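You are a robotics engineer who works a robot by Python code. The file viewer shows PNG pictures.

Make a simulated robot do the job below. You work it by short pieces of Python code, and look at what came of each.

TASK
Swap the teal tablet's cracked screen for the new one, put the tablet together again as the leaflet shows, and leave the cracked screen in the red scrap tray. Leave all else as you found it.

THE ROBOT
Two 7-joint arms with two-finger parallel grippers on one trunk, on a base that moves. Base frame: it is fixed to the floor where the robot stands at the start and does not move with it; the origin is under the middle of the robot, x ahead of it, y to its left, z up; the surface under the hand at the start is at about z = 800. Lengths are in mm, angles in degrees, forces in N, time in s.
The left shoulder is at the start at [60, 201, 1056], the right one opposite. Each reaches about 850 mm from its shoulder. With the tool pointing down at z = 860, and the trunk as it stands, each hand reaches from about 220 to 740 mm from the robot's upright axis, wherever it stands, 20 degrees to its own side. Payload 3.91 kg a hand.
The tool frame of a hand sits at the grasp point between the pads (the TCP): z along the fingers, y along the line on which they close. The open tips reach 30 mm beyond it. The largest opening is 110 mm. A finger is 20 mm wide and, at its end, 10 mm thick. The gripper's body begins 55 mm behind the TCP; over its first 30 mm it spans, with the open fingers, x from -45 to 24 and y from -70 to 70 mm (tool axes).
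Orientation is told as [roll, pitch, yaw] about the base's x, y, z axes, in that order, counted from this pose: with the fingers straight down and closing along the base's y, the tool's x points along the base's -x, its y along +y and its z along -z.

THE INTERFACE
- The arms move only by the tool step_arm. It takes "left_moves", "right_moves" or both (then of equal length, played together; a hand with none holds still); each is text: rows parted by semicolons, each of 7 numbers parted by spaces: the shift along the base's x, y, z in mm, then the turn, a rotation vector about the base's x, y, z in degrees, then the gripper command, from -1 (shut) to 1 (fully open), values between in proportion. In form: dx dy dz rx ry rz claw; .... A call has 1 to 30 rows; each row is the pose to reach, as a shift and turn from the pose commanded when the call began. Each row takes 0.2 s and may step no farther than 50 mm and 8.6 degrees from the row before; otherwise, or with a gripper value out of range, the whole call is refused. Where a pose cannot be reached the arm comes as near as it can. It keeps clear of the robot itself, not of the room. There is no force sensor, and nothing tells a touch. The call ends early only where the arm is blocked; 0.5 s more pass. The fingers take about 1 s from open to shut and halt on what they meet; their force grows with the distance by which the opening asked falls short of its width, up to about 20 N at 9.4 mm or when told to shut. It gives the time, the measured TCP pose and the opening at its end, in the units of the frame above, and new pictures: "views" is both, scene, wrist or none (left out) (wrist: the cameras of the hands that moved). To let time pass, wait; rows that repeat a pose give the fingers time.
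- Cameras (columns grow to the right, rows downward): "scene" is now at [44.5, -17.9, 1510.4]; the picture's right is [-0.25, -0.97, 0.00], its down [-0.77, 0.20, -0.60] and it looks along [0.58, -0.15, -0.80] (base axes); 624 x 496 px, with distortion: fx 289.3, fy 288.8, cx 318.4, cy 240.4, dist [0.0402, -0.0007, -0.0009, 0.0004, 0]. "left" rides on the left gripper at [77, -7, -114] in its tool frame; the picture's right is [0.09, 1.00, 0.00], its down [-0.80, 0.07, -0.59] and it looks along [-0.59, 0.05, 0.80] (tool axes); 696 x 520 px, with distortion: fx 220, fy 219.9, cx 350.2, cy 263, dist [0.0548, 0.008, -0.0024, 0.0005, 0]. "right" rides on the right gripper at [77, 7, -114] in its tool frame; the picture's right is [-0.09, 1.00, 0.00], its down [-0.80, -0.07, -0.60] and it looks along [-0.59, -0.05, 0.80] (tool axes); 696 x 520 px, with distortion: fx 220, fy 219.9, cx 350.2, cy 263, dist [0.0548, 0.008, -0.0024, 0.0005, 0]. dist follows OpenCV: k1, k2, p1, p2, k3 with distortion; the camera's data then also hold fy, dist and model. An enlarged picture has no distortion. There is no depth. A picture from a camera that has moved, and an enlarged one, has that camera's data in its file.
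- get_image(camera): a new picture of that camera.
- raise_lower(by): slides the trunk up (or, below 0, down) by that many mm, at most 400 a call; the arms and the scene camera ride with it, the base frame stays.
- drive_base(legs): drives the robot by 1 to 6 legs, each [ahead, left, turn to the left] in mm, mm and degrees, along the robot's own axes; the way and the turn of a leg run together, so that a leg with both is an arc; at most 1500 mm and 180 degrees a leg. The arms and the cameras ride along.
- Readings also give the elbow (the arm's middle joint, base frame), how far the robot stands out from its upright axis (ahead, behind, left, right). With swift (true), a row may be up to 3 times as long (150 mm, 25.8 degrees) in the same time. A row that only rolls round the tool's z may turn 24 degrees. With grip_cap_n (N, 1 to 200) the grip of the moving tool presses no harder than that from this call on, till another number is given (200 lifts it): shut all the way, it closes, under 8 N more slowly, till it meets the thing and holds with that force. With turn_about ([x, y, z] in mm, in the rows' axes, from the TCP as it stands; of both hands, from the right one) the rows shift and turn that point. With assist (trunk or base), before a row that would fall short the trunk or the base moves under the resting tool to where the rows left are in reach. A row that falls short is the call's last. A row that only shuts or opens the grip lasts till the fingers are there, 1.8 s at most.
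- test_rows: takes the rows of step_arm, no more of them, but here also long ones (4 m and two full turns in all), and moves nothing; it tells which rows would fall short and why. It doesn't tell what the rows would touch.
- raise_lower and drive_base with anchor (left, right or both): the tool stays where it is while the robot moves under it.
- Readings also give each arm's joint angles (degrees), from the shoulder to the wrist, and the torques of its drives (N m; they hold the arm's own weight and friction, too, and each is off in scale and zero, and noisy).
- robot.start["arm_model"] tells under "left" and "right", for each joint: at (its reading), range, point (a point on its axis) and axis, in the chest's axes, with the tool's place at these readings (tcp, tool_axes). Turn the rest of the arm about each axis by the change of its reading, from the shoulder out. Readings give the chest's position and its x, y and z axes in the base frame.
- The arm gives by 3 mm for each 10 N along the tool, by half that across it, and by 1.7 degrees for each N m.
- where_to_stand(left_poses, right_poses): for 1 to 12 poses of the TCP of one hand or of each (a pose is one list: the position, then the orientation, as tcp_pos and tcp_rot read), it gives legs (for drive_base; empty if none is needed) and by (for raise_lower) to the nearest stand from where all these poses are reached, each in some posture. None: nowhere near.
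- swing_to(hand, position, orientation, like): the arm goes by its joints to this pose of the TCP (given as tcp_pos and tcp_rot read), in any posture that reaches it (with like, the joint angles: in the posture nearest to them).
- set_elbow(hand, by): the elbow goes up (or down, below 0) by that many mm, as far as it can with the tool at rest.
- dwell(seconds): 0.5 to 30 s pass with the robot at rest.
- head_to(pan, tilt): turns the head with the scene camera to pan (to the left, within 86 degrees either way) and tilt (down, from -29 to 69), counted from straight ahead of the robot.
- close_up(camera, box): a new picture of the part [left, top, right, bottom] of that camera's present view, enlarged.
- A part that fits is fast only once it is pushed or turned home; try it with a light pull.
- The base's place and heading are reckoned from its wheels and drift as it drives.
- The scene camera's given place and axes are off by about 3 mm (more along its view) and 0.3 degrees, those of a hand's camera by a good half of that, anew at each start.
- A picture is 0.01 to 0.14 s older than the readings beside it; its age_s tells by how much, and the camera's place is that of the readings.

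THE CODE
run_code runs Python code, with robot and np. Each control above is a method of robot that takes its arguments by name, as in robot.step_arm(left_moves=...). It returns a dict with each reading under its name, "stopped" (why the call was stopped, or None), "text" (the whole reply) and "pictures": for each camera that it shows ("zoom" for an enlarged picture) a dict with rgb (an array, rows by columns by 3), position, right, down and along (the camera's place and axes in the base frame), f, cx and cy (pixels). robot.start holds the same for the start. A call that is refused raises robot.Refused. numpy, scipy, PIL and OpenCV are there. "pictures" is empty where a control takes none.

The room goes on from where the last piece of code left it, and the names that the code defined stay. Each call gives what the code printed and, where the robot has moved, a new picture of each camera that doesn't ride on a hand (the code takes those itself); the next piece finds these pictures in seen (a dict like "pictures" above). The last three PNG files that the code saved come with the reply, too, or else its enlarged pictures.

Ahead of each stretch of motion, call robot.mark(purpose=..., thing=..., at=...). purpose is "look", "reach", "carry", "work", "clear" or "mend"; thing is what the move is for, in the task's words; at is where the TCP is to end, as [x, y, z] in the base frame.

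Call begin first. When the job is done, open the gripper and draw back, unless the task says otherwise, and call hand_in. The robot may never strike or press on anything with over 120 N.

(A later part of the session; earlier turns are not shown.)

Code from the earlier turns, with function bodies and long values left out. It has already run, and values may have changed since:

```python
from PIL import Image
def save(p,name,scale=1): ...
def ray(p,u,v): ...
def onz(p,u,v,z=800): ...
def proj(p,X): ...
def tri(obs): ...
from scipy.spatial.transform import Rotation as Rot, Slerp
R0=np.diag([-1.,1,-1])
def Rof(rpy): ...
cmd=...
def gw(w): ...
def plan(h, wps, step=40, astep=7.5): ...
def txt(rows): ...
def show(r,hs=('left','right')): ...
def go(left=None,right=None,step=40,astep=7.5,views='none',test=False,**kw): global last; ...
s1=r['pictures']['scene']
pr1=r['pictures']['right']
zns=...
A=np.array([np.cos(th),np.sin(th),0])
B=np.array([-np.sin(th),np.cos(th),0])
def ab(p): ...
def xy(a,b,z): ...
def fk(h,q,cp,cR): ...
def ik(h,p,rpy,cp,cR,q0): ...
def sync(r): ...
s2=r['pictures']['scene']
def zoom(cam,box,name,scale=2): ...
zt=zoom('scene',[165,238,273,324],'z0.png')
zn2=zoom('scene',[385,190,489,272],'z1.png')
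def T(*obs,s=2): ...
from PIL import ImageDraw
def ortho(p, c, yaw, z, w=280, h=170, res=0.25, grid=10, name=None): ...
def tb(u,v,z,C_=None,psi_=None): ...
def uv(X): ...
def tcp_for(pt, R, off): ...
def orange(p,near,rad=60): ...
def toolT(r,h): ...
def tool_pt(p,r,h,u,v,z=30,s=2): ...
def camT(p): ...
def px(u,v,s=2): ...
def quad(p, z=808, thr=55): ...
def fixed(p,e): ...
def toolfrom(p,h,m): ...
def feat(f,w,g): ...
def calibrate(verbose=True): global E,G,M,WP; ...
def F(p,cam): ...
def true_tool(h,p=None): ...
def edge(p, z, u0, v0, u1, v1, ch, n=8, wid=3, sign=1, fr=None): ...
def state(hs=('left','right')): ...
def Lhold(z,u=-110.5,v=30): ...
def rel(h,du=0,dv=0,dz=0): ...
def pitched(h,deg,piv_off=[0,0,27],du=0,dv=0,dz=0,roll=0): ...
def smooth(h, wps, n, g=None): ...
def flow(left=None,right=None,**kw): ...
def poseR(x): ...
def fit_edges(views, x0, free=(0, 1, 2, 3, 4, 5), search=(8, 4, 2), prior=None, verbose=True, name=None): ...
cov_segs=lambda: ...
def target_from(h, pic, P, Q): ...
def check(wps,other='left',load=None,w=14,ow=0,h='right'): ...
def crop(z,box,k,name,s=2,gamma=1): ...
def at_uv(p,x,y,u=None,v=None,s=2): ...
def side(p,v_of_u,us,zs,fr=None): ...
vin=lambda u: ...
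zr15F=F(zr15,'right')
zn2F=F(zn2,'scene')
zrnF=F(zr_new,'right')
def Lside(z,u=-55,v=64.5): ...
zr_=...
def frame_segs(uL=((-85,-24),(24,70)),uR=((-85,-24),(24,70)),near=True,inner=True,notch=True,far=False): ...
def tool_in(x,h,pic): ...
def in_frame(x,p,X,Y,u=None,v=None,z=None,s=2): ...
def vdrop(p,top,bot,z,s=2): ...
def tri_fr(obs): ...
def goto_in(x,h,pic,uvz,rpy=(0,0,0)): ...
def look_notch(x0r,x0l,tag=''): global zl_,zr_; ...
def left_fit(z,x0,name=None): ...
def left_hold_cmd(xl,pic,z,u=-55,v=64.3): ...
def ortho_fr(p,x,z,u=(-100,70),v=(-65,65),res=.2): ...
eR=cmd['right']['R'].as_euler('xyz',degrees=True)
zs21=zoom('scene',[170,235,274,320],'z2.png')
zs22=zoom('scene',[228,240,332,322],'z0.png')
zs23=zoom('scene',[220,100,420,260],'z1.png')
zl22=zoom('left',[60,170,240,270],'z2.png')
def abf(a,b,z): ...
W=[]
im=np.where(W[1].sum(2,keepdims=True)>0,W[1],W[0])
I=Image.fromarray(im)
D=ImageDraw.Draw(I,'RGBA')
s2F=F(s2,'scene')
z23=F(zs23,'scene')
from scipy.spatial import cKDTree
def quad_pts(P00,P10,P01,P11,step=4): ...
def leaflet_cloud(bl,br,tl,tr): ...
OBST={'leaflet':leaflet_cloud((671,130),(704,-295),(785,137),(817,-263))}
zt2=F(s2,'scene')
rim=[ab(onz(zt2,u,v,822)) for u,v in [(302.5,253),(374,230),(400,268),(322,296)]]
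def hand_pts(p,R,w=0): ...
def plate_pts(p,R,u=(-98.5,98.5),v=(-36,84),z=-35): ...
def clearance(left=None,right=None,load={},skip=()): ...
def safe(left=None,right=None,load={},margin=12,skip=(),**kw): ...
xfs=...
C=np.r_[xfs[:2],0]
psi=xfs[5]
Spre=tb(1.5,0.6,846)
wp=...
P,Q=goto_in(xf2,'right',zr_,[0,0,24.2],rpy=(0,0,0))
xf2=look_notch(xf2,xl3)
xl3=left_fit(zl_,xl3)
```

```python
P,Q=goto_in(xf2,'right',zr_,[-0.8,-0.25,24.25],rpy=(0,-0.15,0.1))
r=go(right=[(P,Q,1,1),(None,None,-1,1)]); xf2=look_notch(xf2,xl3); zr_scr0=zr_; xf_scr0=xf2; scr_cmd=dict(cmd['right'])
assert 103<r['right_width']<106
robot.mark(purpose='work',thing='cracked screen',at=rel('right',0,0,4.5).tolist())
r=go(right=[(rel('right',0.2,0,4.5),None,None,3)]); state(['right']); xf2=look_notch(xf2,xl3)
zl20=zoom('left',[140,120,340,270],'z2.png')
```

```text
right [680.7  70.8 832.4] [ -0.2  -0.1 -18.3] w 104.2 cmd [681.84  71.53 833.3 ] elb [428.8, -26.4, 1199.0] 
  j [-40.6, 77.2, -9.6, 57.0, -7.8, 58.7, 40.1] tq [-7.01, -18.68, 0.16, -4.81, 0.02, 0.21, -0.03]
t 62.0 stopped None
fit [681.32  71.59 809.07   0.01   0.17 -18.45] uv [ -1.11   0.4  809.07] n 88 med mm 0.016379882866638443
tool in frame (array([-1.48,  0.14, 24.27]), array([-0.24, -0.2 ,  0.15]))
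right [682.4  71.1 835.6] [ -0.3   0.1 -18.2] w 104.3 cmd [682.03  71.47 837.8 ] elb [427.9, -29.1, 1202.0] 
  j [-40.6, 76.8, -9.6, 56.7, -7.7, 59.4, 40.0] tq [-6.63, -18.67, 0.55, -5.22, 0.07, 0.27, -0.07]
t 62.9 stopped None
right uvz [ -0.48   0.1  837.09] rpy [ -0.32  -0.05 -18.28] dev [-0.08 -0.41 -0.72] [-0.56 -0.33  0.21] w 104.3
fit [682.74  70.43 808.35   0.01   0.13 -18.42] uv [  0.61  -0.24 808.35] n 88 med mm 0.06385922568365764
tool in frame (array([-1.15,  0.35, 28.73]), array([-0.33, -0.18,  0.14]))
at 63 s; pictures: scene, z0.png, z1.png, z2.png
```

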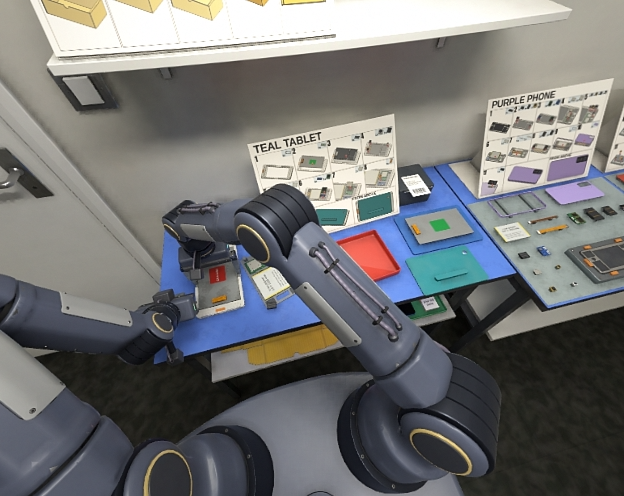

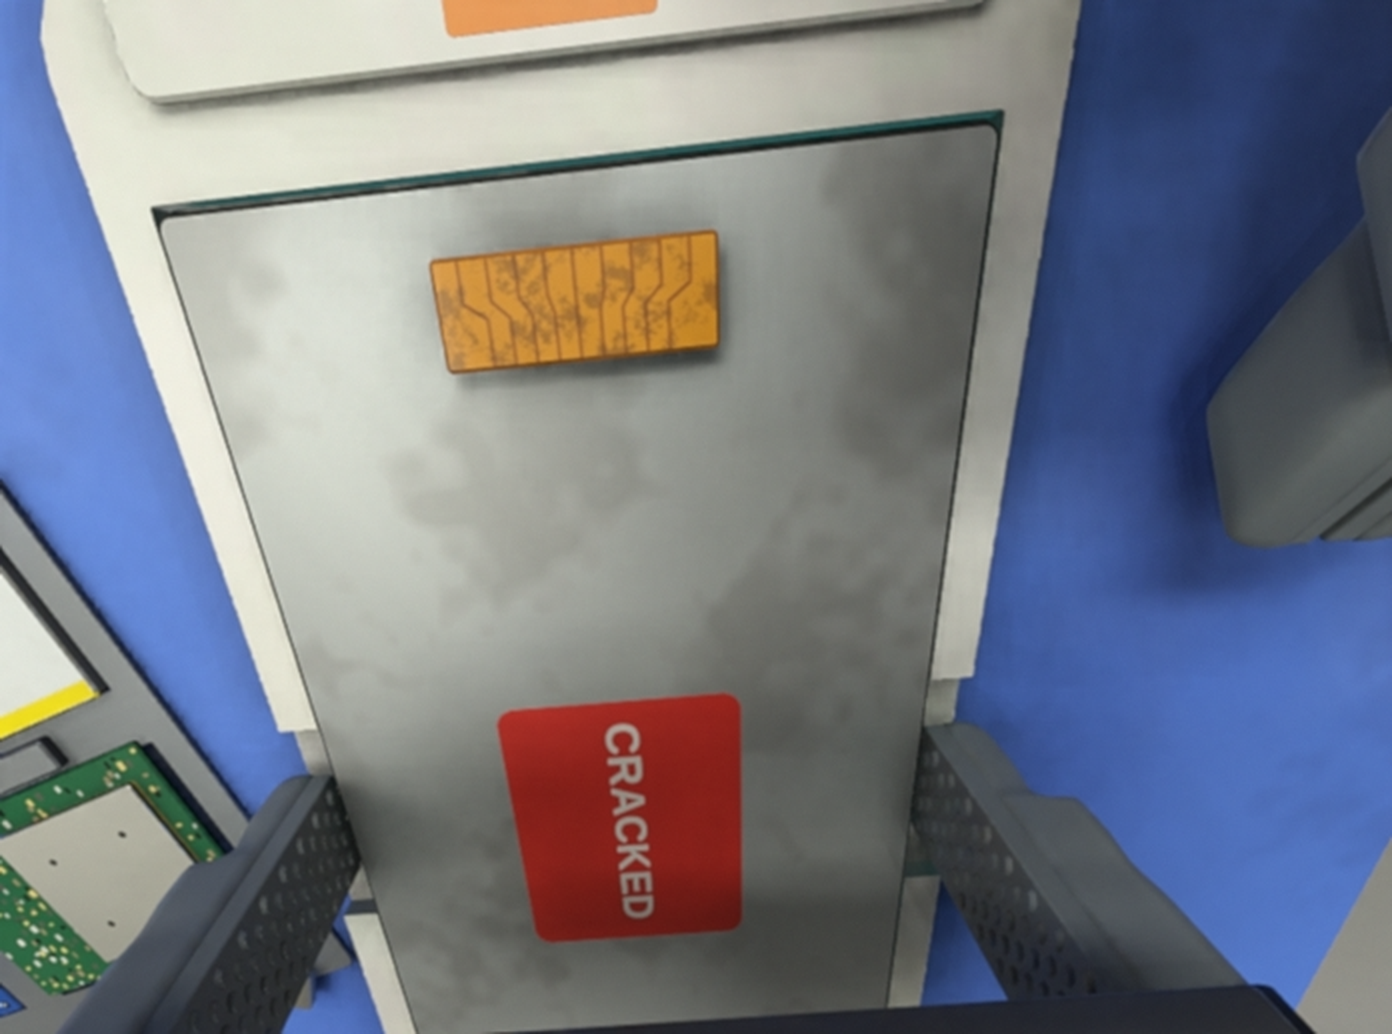

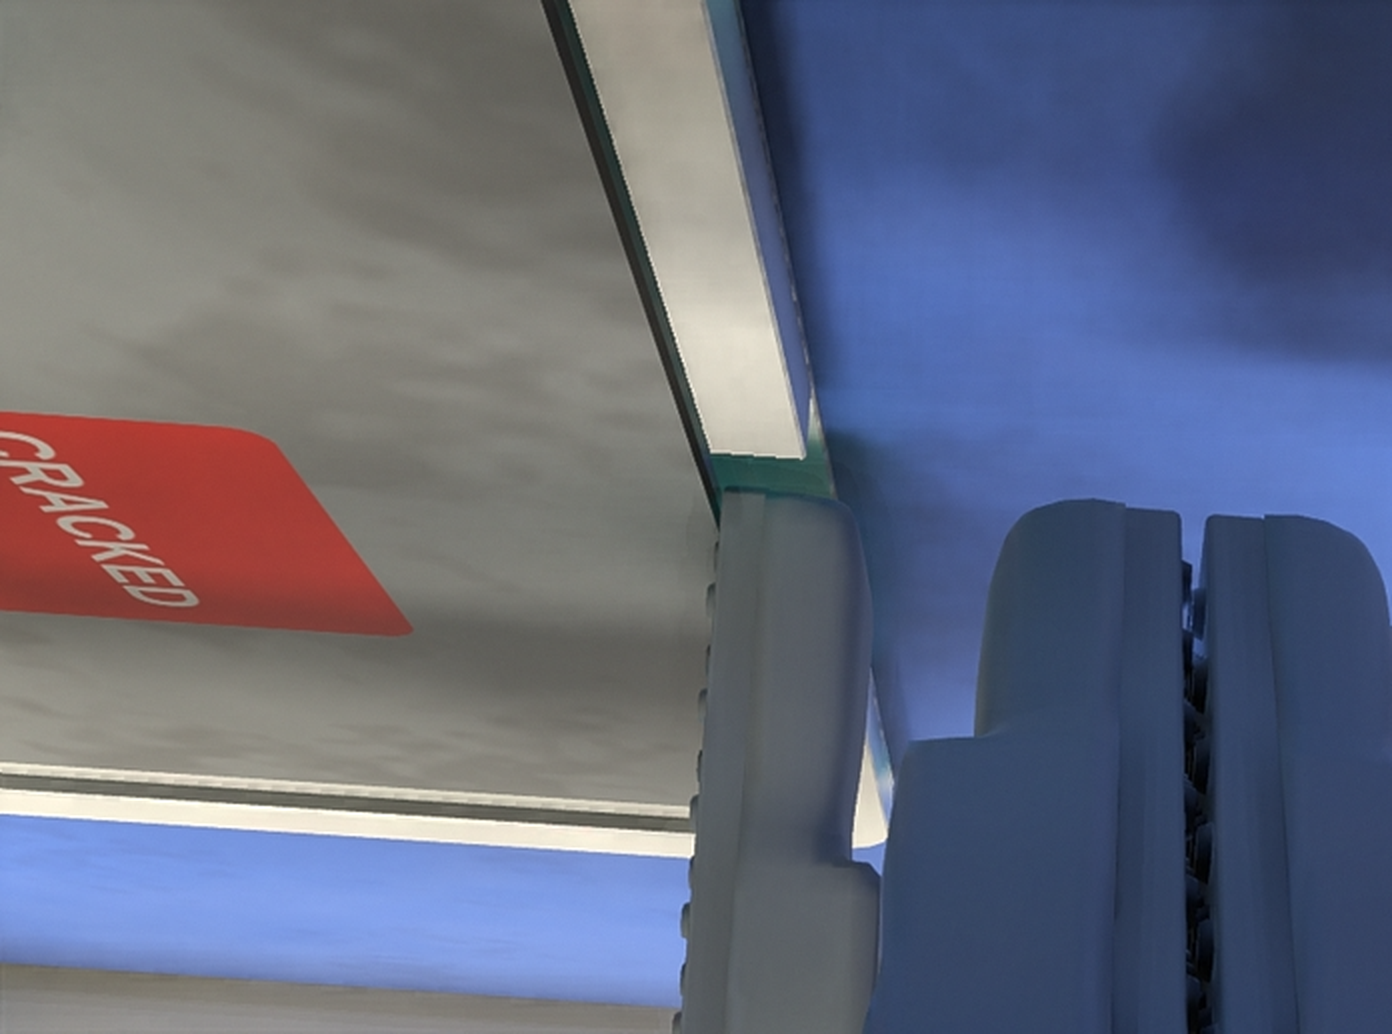

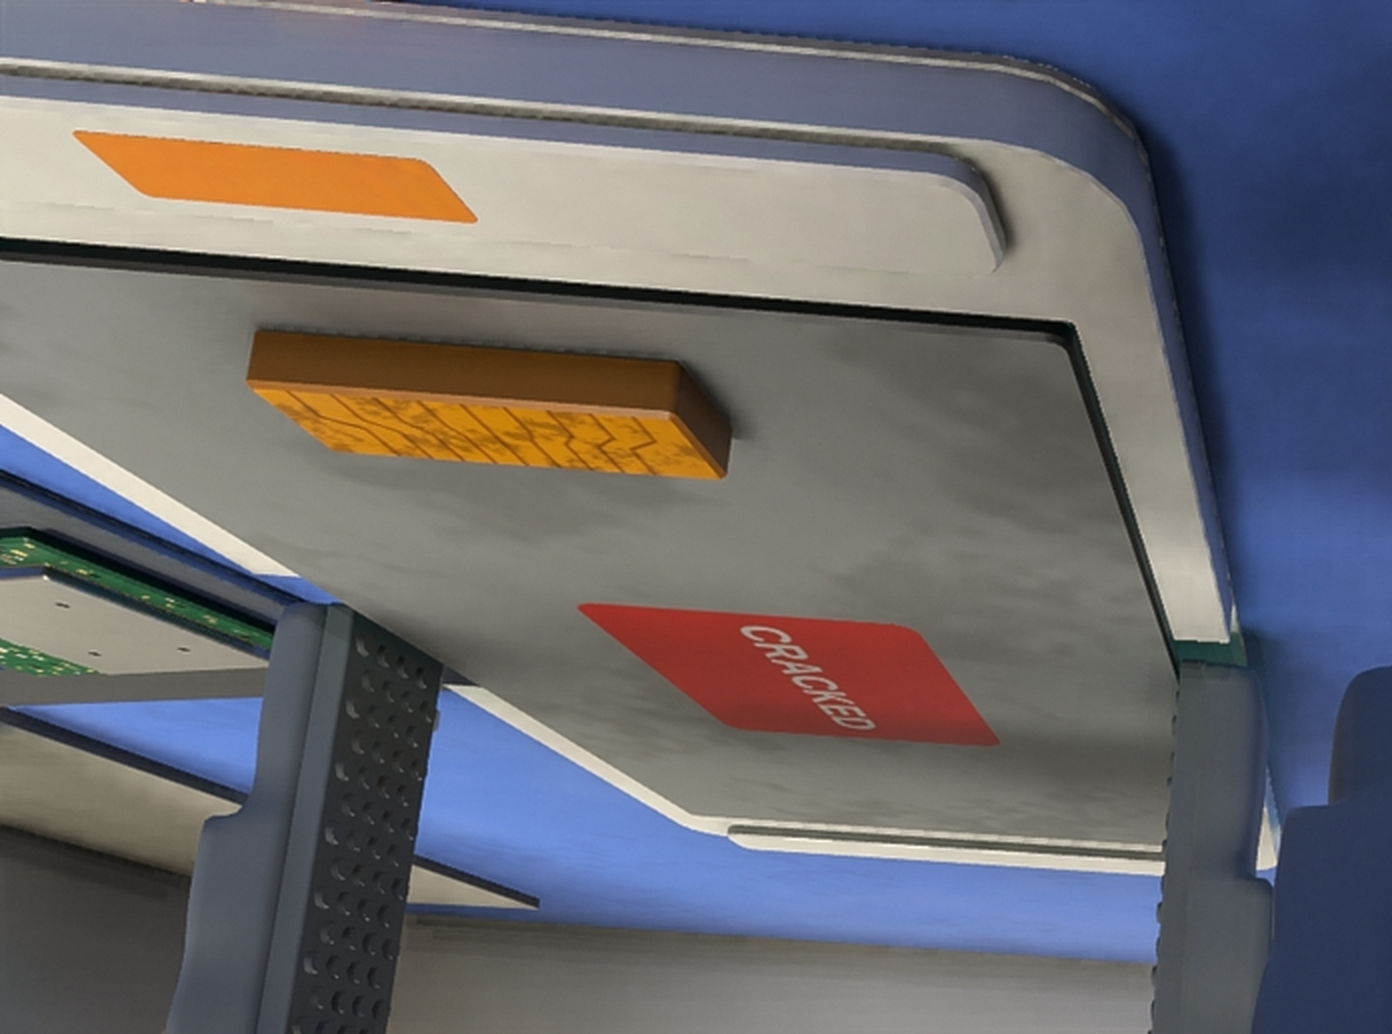

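```python
SCR=dict(right=dict(u=(-90,90),v=(-53,53),z=-30,w=105))
eR=cmd['right']['R'].as_euler('xyz',degrees=True); e0=[.3,.2]
wp=[(rel('right',0,0,6),eR,-1,1),(rel('right',0,0,22),eR,-1,1.3),(xy(572,215,878),[*e0,-22],-1,2.6),(xy(548,90,888),[*e0,-55],-1),(xy(556,-45,886),[*e0,-96],-1),(xy(561,-76,866),[*e0,-103.2],-1,2)]
robot.mark(purpose='carry',thing='cracked screen',at=xy(561,-76,835).tolist())
r=safe(right=wp,load=SCR,margin=11); state(['right'])
zr23=zoom('right',[110,0,610,300],'z0.png'); zs24=zoom('scene',[222,232,326,316],'z1.png'); zs25=zoom('scene',[170,235,274,320],'z2.png')
```

```text
{('right', 'leaflet'): (36.3, 6.25), ('right', 'tray'): (14.8, 19.0), 'hands': (21.2, 0.0)}
right [ 501.7 -260.1  864.1] [   0.1   -0.1 -103.2] w 104.3 cmd [ 503.9  -258.03  866.  ] elb [338.4, -169.7, 1320.1] 
  j [-25.7, 43.8, -37.0, 105.2, 7.4, 36.4, 74.5] tq [-6.15, -11.55, -0.41, -3.05, 0.06, 0.13, 0.0]
t 67.8 stopped None
right uvz [ -63.29 -368.78  865.99] rpy [   0.18   -0.31 -103.38] dev [ 1.15 -0.25 -0.01] [-0.47  0.23 -0.18] w 104.3
at 68 s; pictures: scene, z0.png, z1.png, z2.png
```

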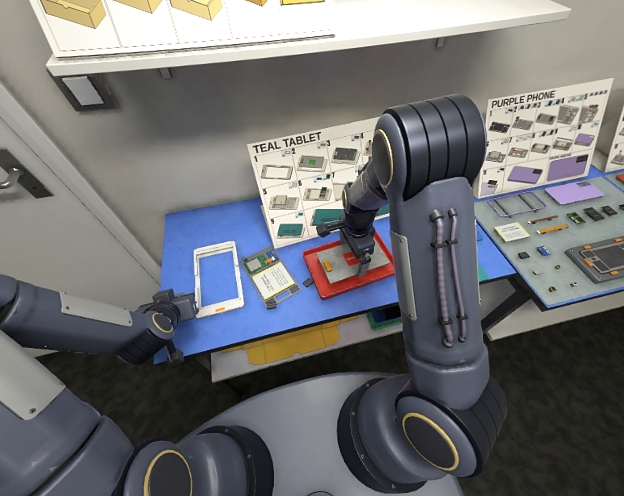

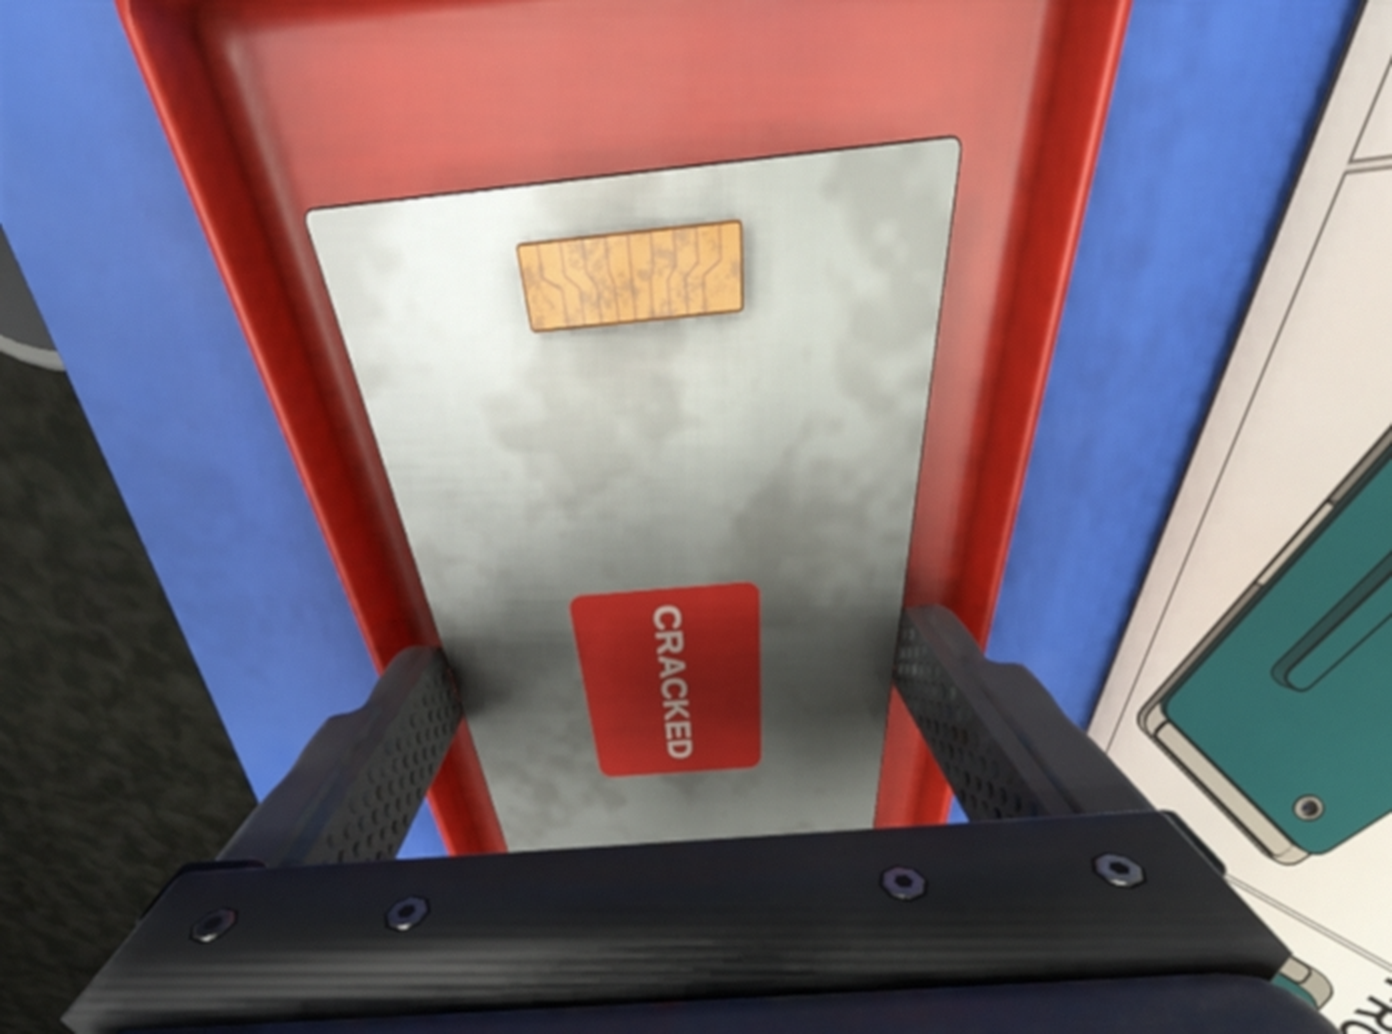

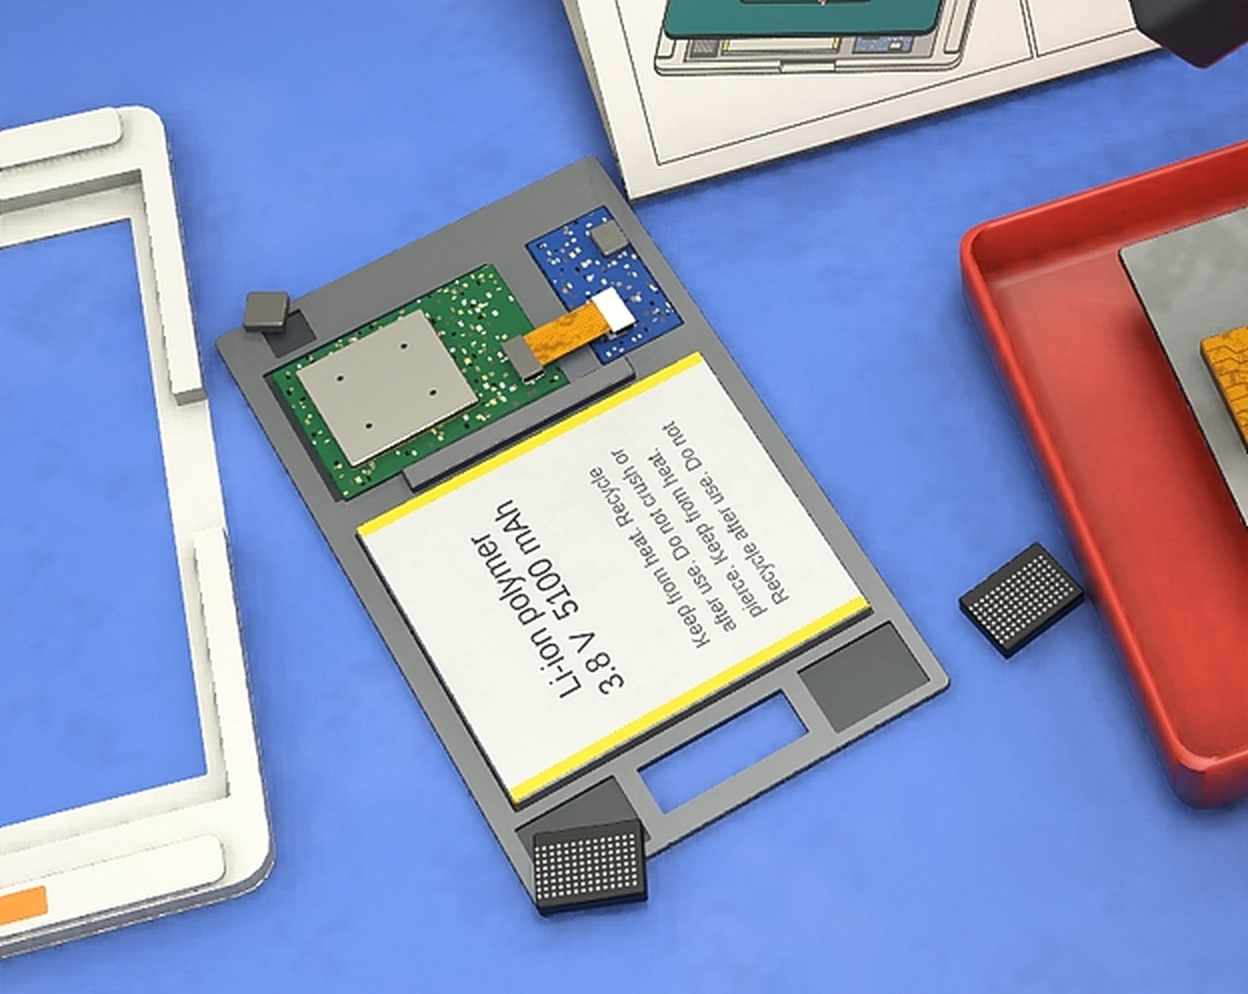

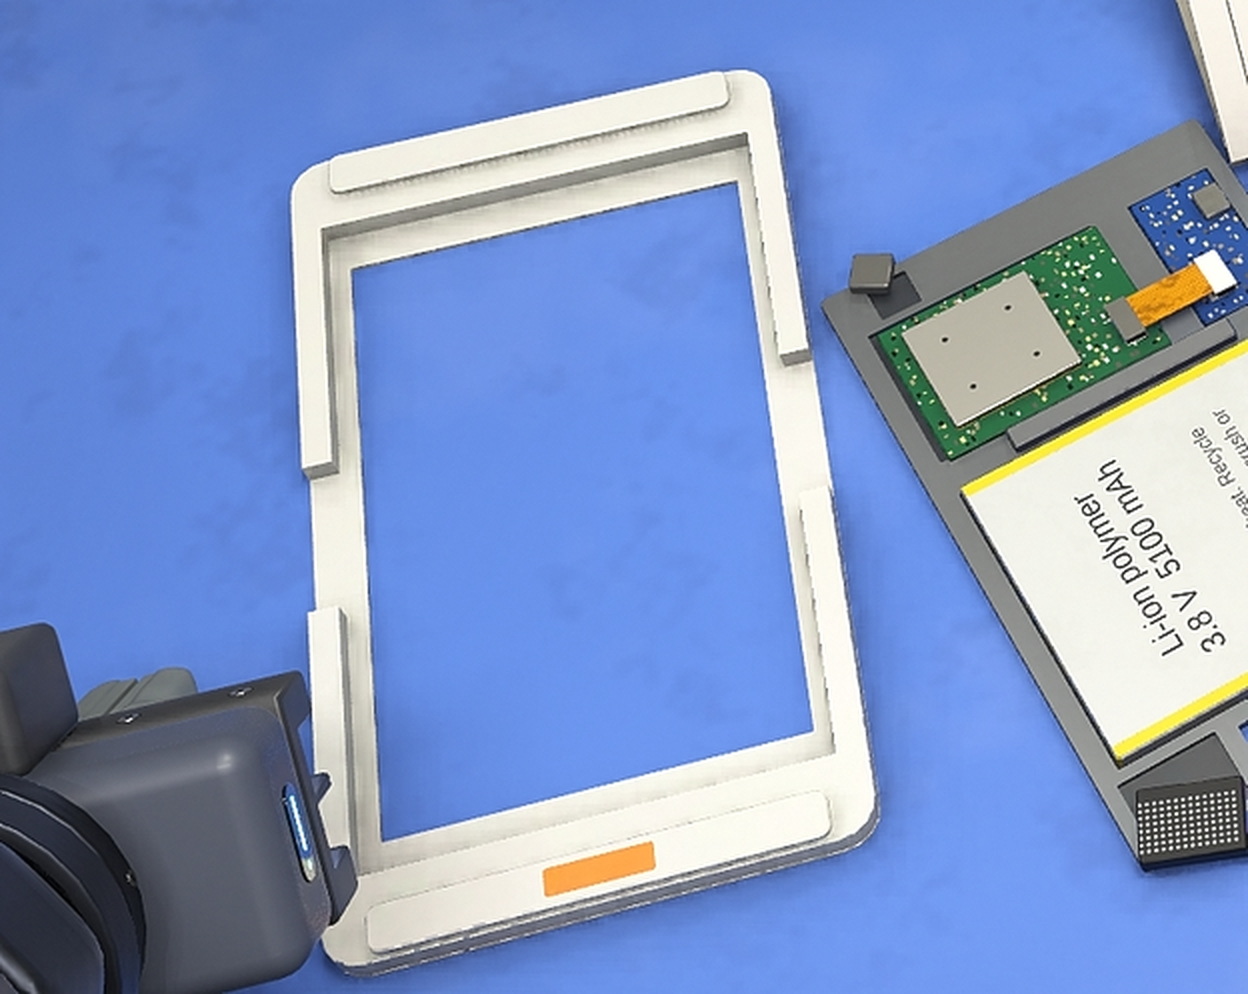

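```python
t,R=true_tool('right',zr23); yw=R.as_euler('xyz',degrees=True)[2]
fr=lambda u,v,z: tb(u,v,z,C_=t,psi_=yw)
p=F(zr23,'right')
for z in (818,822,826):
    print(z,[ (edge(p,z,u,60,u,95,[-1,0,1],fr=fr)[1].round(1),edge(p,z,u,-60,u,-95,[-1,0,1],fr=fr)[1].round(1)) for u in (-90,-50,-10)])
ortho(p,t,yw,822,w=280,h=200,name='z0.png')
zs26=zoom('scene',[296,222,404,306],'z1.png')
p=F(zs26,'scene'); print('scene',[ (edge(p,822,u,60,u,95,[-1,0,1],fr=fr)[1].round(1),edge(p,822,u,-60,u,-95,[-1,0,1],fr=fr)[1].round(1)) for u in (-90,-60)])
print('rim height',vdrop(F(zs24,'scene'),(1200,760),(1200,803),822))
```

```text
818 [(np.float64(83.8), np.float64(-80.0)), (np.float64(83.4), np.float64(-80.2)), (np.float64(83.1), np.float64(-80.5))]
822 [(np.float64(81.8), np.float64(-77.8)), (np.float64(81.5), np.float64(-78.0)), (np.float64(81.2), np.float64(-78.4))]
826 [(np.float64(79.9), np.float64(-75.6)), (np.float64(79.5), np.float64(-75.9)), (np.float64(79.2), np.float64(-76.2))]
scene [(np.float64(78.4), np.float64(-86.8)), (np.float64(78.3), np.float64(-86.8))]
rim height (np.float64(21.58), np.float64(0.58))
at 68 s; pictures: z0.png, z1.png
```

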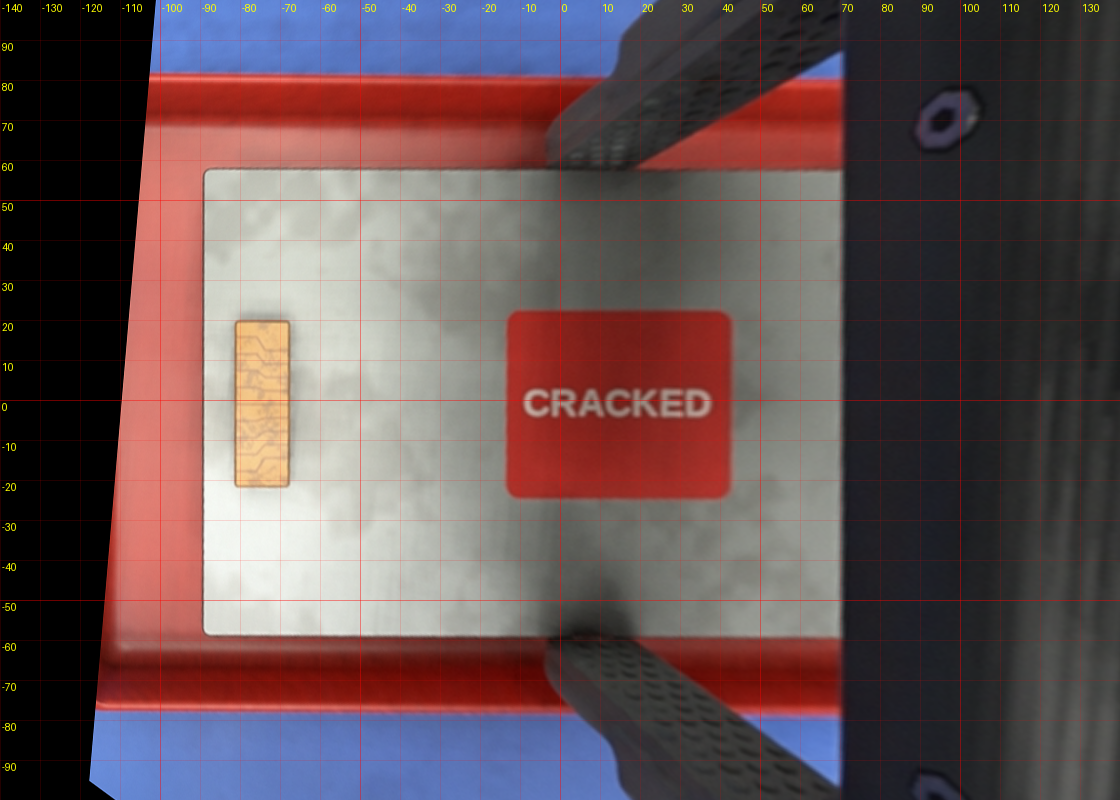

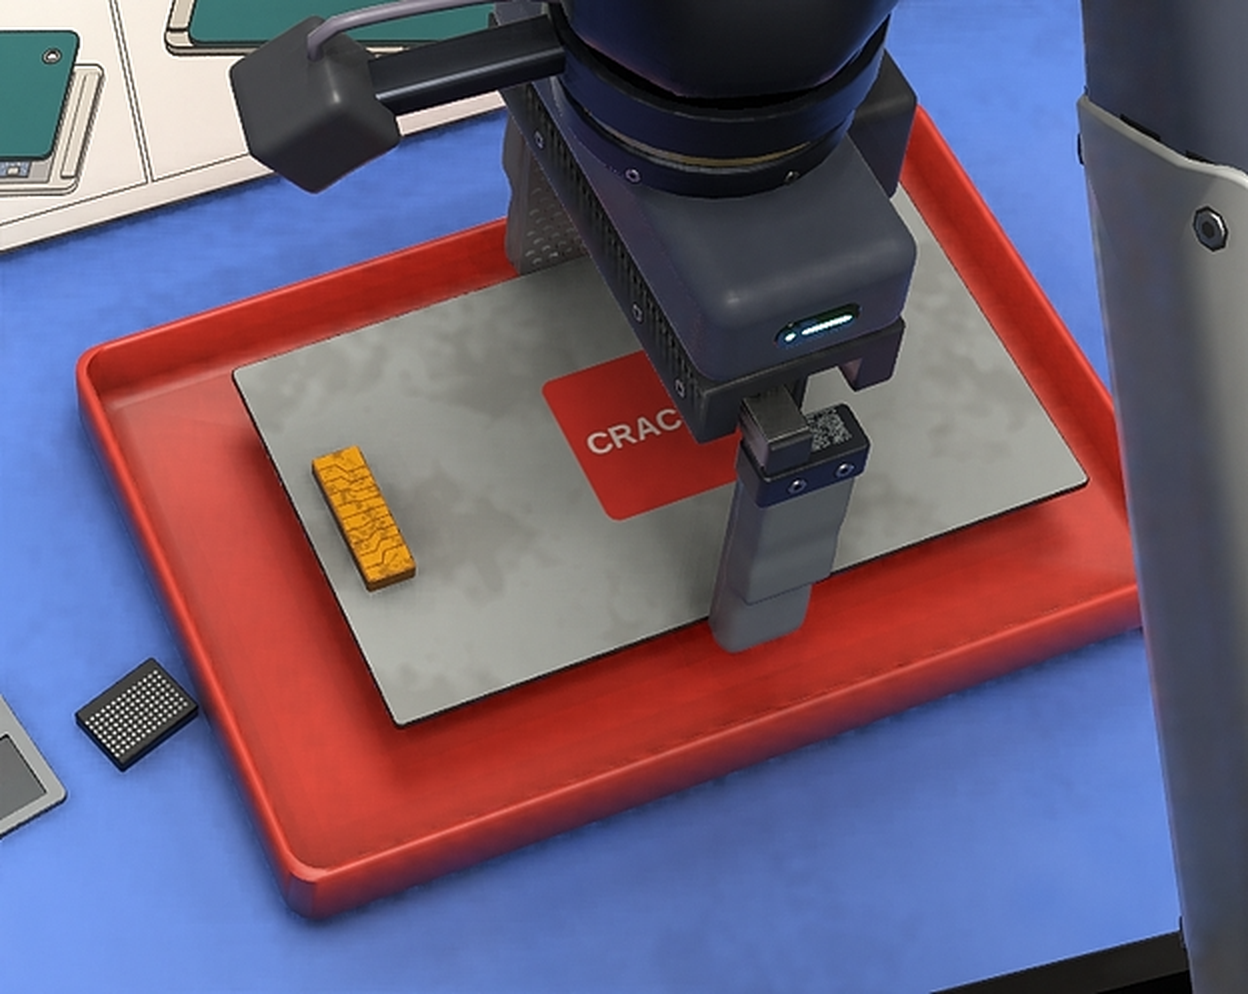

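```python
Pt=cmd['right']['p']+fr(0,1.5,0)-fr(0,0,0); Pt[2]=834
r=go(right=[(Pt+[0,0,14],None,None,1),(Pt+[0,0,4],None,None,1),(Pt,None,None,2)]); state(['right'])
zr24=zoom('right',[110,0,610,300],'z0.png'); zs26=zoom('scene',[296,222,404,306],'z1.png')
# new screen from the earlier pictures
SW=52.55; SL=89.6
scr_all=[((-85,SW,0),(85,SW,0),[-1,0,0],1),((85,-SW,0),(-85,-SW,0),[-1,0,0],1),((-SL,-48,0),(-SL,48,0),[-1,0,0],1),((SL,48,0),(SL,-48,0),[-1,0,0],1)]
xn=fit_edges([(zn2F,scr_all),(zr15F,[((-30,-SW,0),(-85,-SW,0),[-1,0,0],1),((-SL,-48,0),(-SL,10,0),[-1,0,0],1),((-60,SW,0),(-10,SW,0),[-1,0,0],1)]),(zrnF,[((85,-SW,0),(-70,-SW,0),[-1,0,0],1),((SL,-30,0),(SL,-48,0),[-1,0,0],1)])],np.r_[xy(612,-378,824),0,0,-109.4],free=(0,1,2,5),search=(14,6,3)); print(ab(xn[:3]))
xn2=fit_edges([(zn2F,scr_all)],xn,free=(0,1,2,5),search=(8,3)); print(ab(xn2[:3]))
```

```text
right [ 504.1 -260.1  834.2] [   0.    -0.1 -103.2] w 104.4 cmd [ 505.36 -258.37  834.  ] elb [357.8, -175.3, 1305.0] 
  j [-22.6, 47.8, -34.7, 104.7, 8.9, 32.5, 73.3] tq [-6.43, -10.34, 0.15, -2.19, 0.21, 0.09, 0.09]
t 68.9 stopped None
right uvz [ -62.43 -367.4   835.49] rpy [  -0.03   -0.3  -103.18] dev [0.52 1.   1.49] [-0.41  0.44  0.02] w 104.4
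fit [ 451.89 -560.16  824.56    0.      0.   -110.18] uv [ -17.63 -671.52  824.56] n 195 med mm 0.13635512794942187
[ 612.29 -378.26  824.56]
fit [ 455.44 -567.79  814.85    0.      0.   -110.08] uv [ -11.84 -677.62  814.85] n 132 med mm 0.04502836504047507
[ 618.18 -384.27  814.85]
at 69 s; pictures: scene, z0.png, z1.png
```

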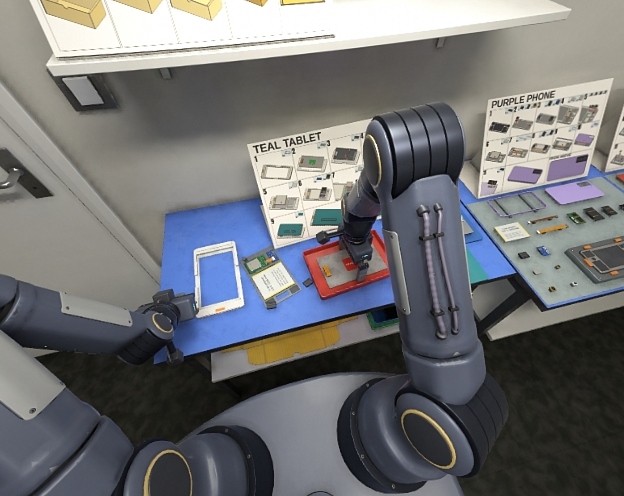

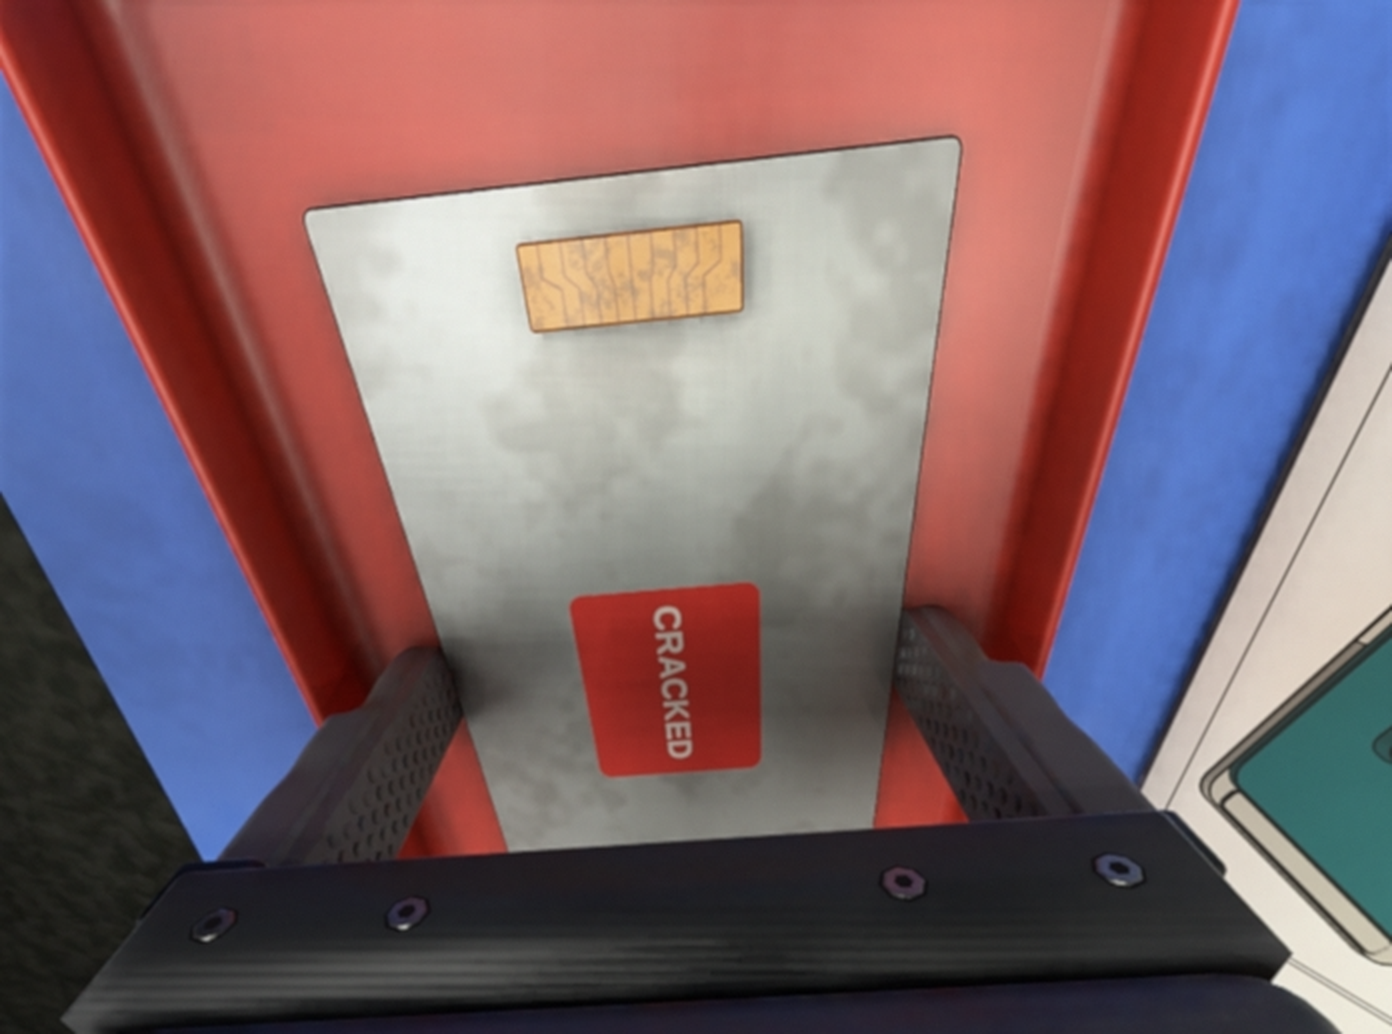

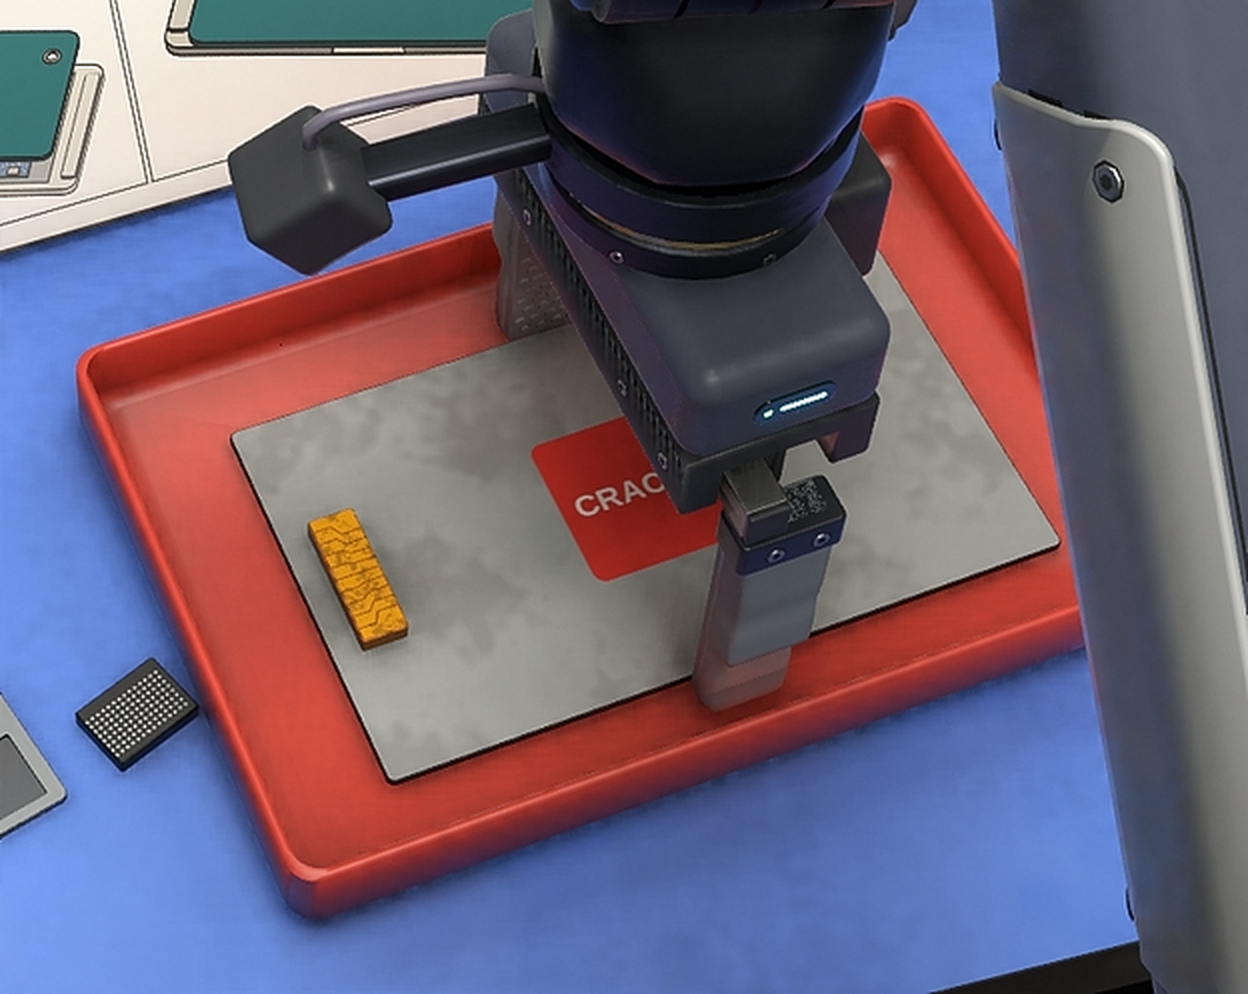

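```python
X,e=tri([(F(zns,'scene'),*px(365,8)),(zn2F,*px(338,76)),(F(pr1,'right'),*px(114,491,1.5))]); print(ab(X),e)
X,e=tri([(F(zns,'scene'),*px(365,8)),(zn2F,*px(338,76))]); print(ab(X),e)
X,e=tri([(F(zns,'scene'),*px(625,22)),(zn2F,*px(550,35))]); print(ab(X),e)
X,e=tri([(F(zns,'scene'),*px(140,110)),(zn2F,*px(122,203))]); print('printer foot',ab(X),e)
X,e=tri([(F(zns,'scene'),*px(252,611)),(zn2F,*px(417,653))]); print('screen corner',ab(X),e)
X,e=tri([(F(zns,'scene'),*px(145,730)),(zn2F,*px(355,783))]); print('mat corner',ab(X),e)
```

```text
[ 280.25  -73.31 1287.08] [36.8, 77.0, 53.99]
[ 680.54 -305.02  900.39] [0.49, 0.49]
[ 680.47 -362.91  900.21] [0.05, 0.05]
printer foot [ 714.48 -279.14  828.22] [0.69, 0.69]
screen corner [ 552.79 -279.68  838.27] [0.21, 0.21]
mat corner [ 534.13 -260.2   816.82] [0.63, 0.63]
at 69 s; pictures: none, as the robot has not moved
```

```python
eR=cmd['right']['R'].as_euler('xyz',degrees=True)
robot.mark(purpose='clear',thing='cracked screen',at=(cmd['right']['p']+[0,0,45]).tolist())
r=go(right=[(None,None,1,1)])
Npre=xy(603,-381,876)
wp=[(rel('right',0,0,14),eR,1,1),(rel('right',0,0,42),eR,1,1.2),(xy(585,-290,888),[.3,.3,-108],1),(Npre,[.3,.3,-110.1],1,2.5)]
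robot.mark(purpose='reach',thing='new screen',at=xy(615,-381,846).tolist())
r=safe(right=wp,skip=('tray',)); state(['right'])
zr25=zoom('right',[180,0,560,290],'z0.png'); pr25=robot.get_image(camera='right')['pictures']['right']; save(pr25,'z2.png',2); zs27=zoom('scene',[380,170,504,270],'z1.png')
```

```text
right [ 504.3 -259.7  833.8] [   0.    -0.1 -103.2] w 110.0 cmd [ 505.36 -258.37  834.  ] elb [357.8, -175.3, 1305.0] 
  j [-22.6, 47.9, -34.7, 104.6, 8.9, 32.5, 73.3] tq [-5.21, -11.06, -0.56, -2.59, -0.03, 0.12, -0.13]
t 69.7 stopped None
{('right', 'leaflet'): (58.9, 0.0), ('right', 'printer'): (27.0, 12.0)}
right [ 441.6 -561.5  875.2] [  -0.1   -0.1 -110. ] w 110.1 cmd [ 442.21 -559.66  876.  ] elb [315.6, -321.9, 1242.3] 
  j [15.8, 48.7, -34.6, 65.6, 11.0, 58.6, 47.6] tq [-7.41, -16.79, -1.48, -4.72, -0.06, 0.14, 0.02]
t 72.7 stopped None
right uvz [ -25.59 -674.67  875.59] rpy [  -0.01   -0.22 -110.03] dev [ 1.38 -0.55 -0.41] [-0.38  0.47  0.07] w 110.1
at 73 s; pictures: scene, z0.png, z2.png, z1.png
```

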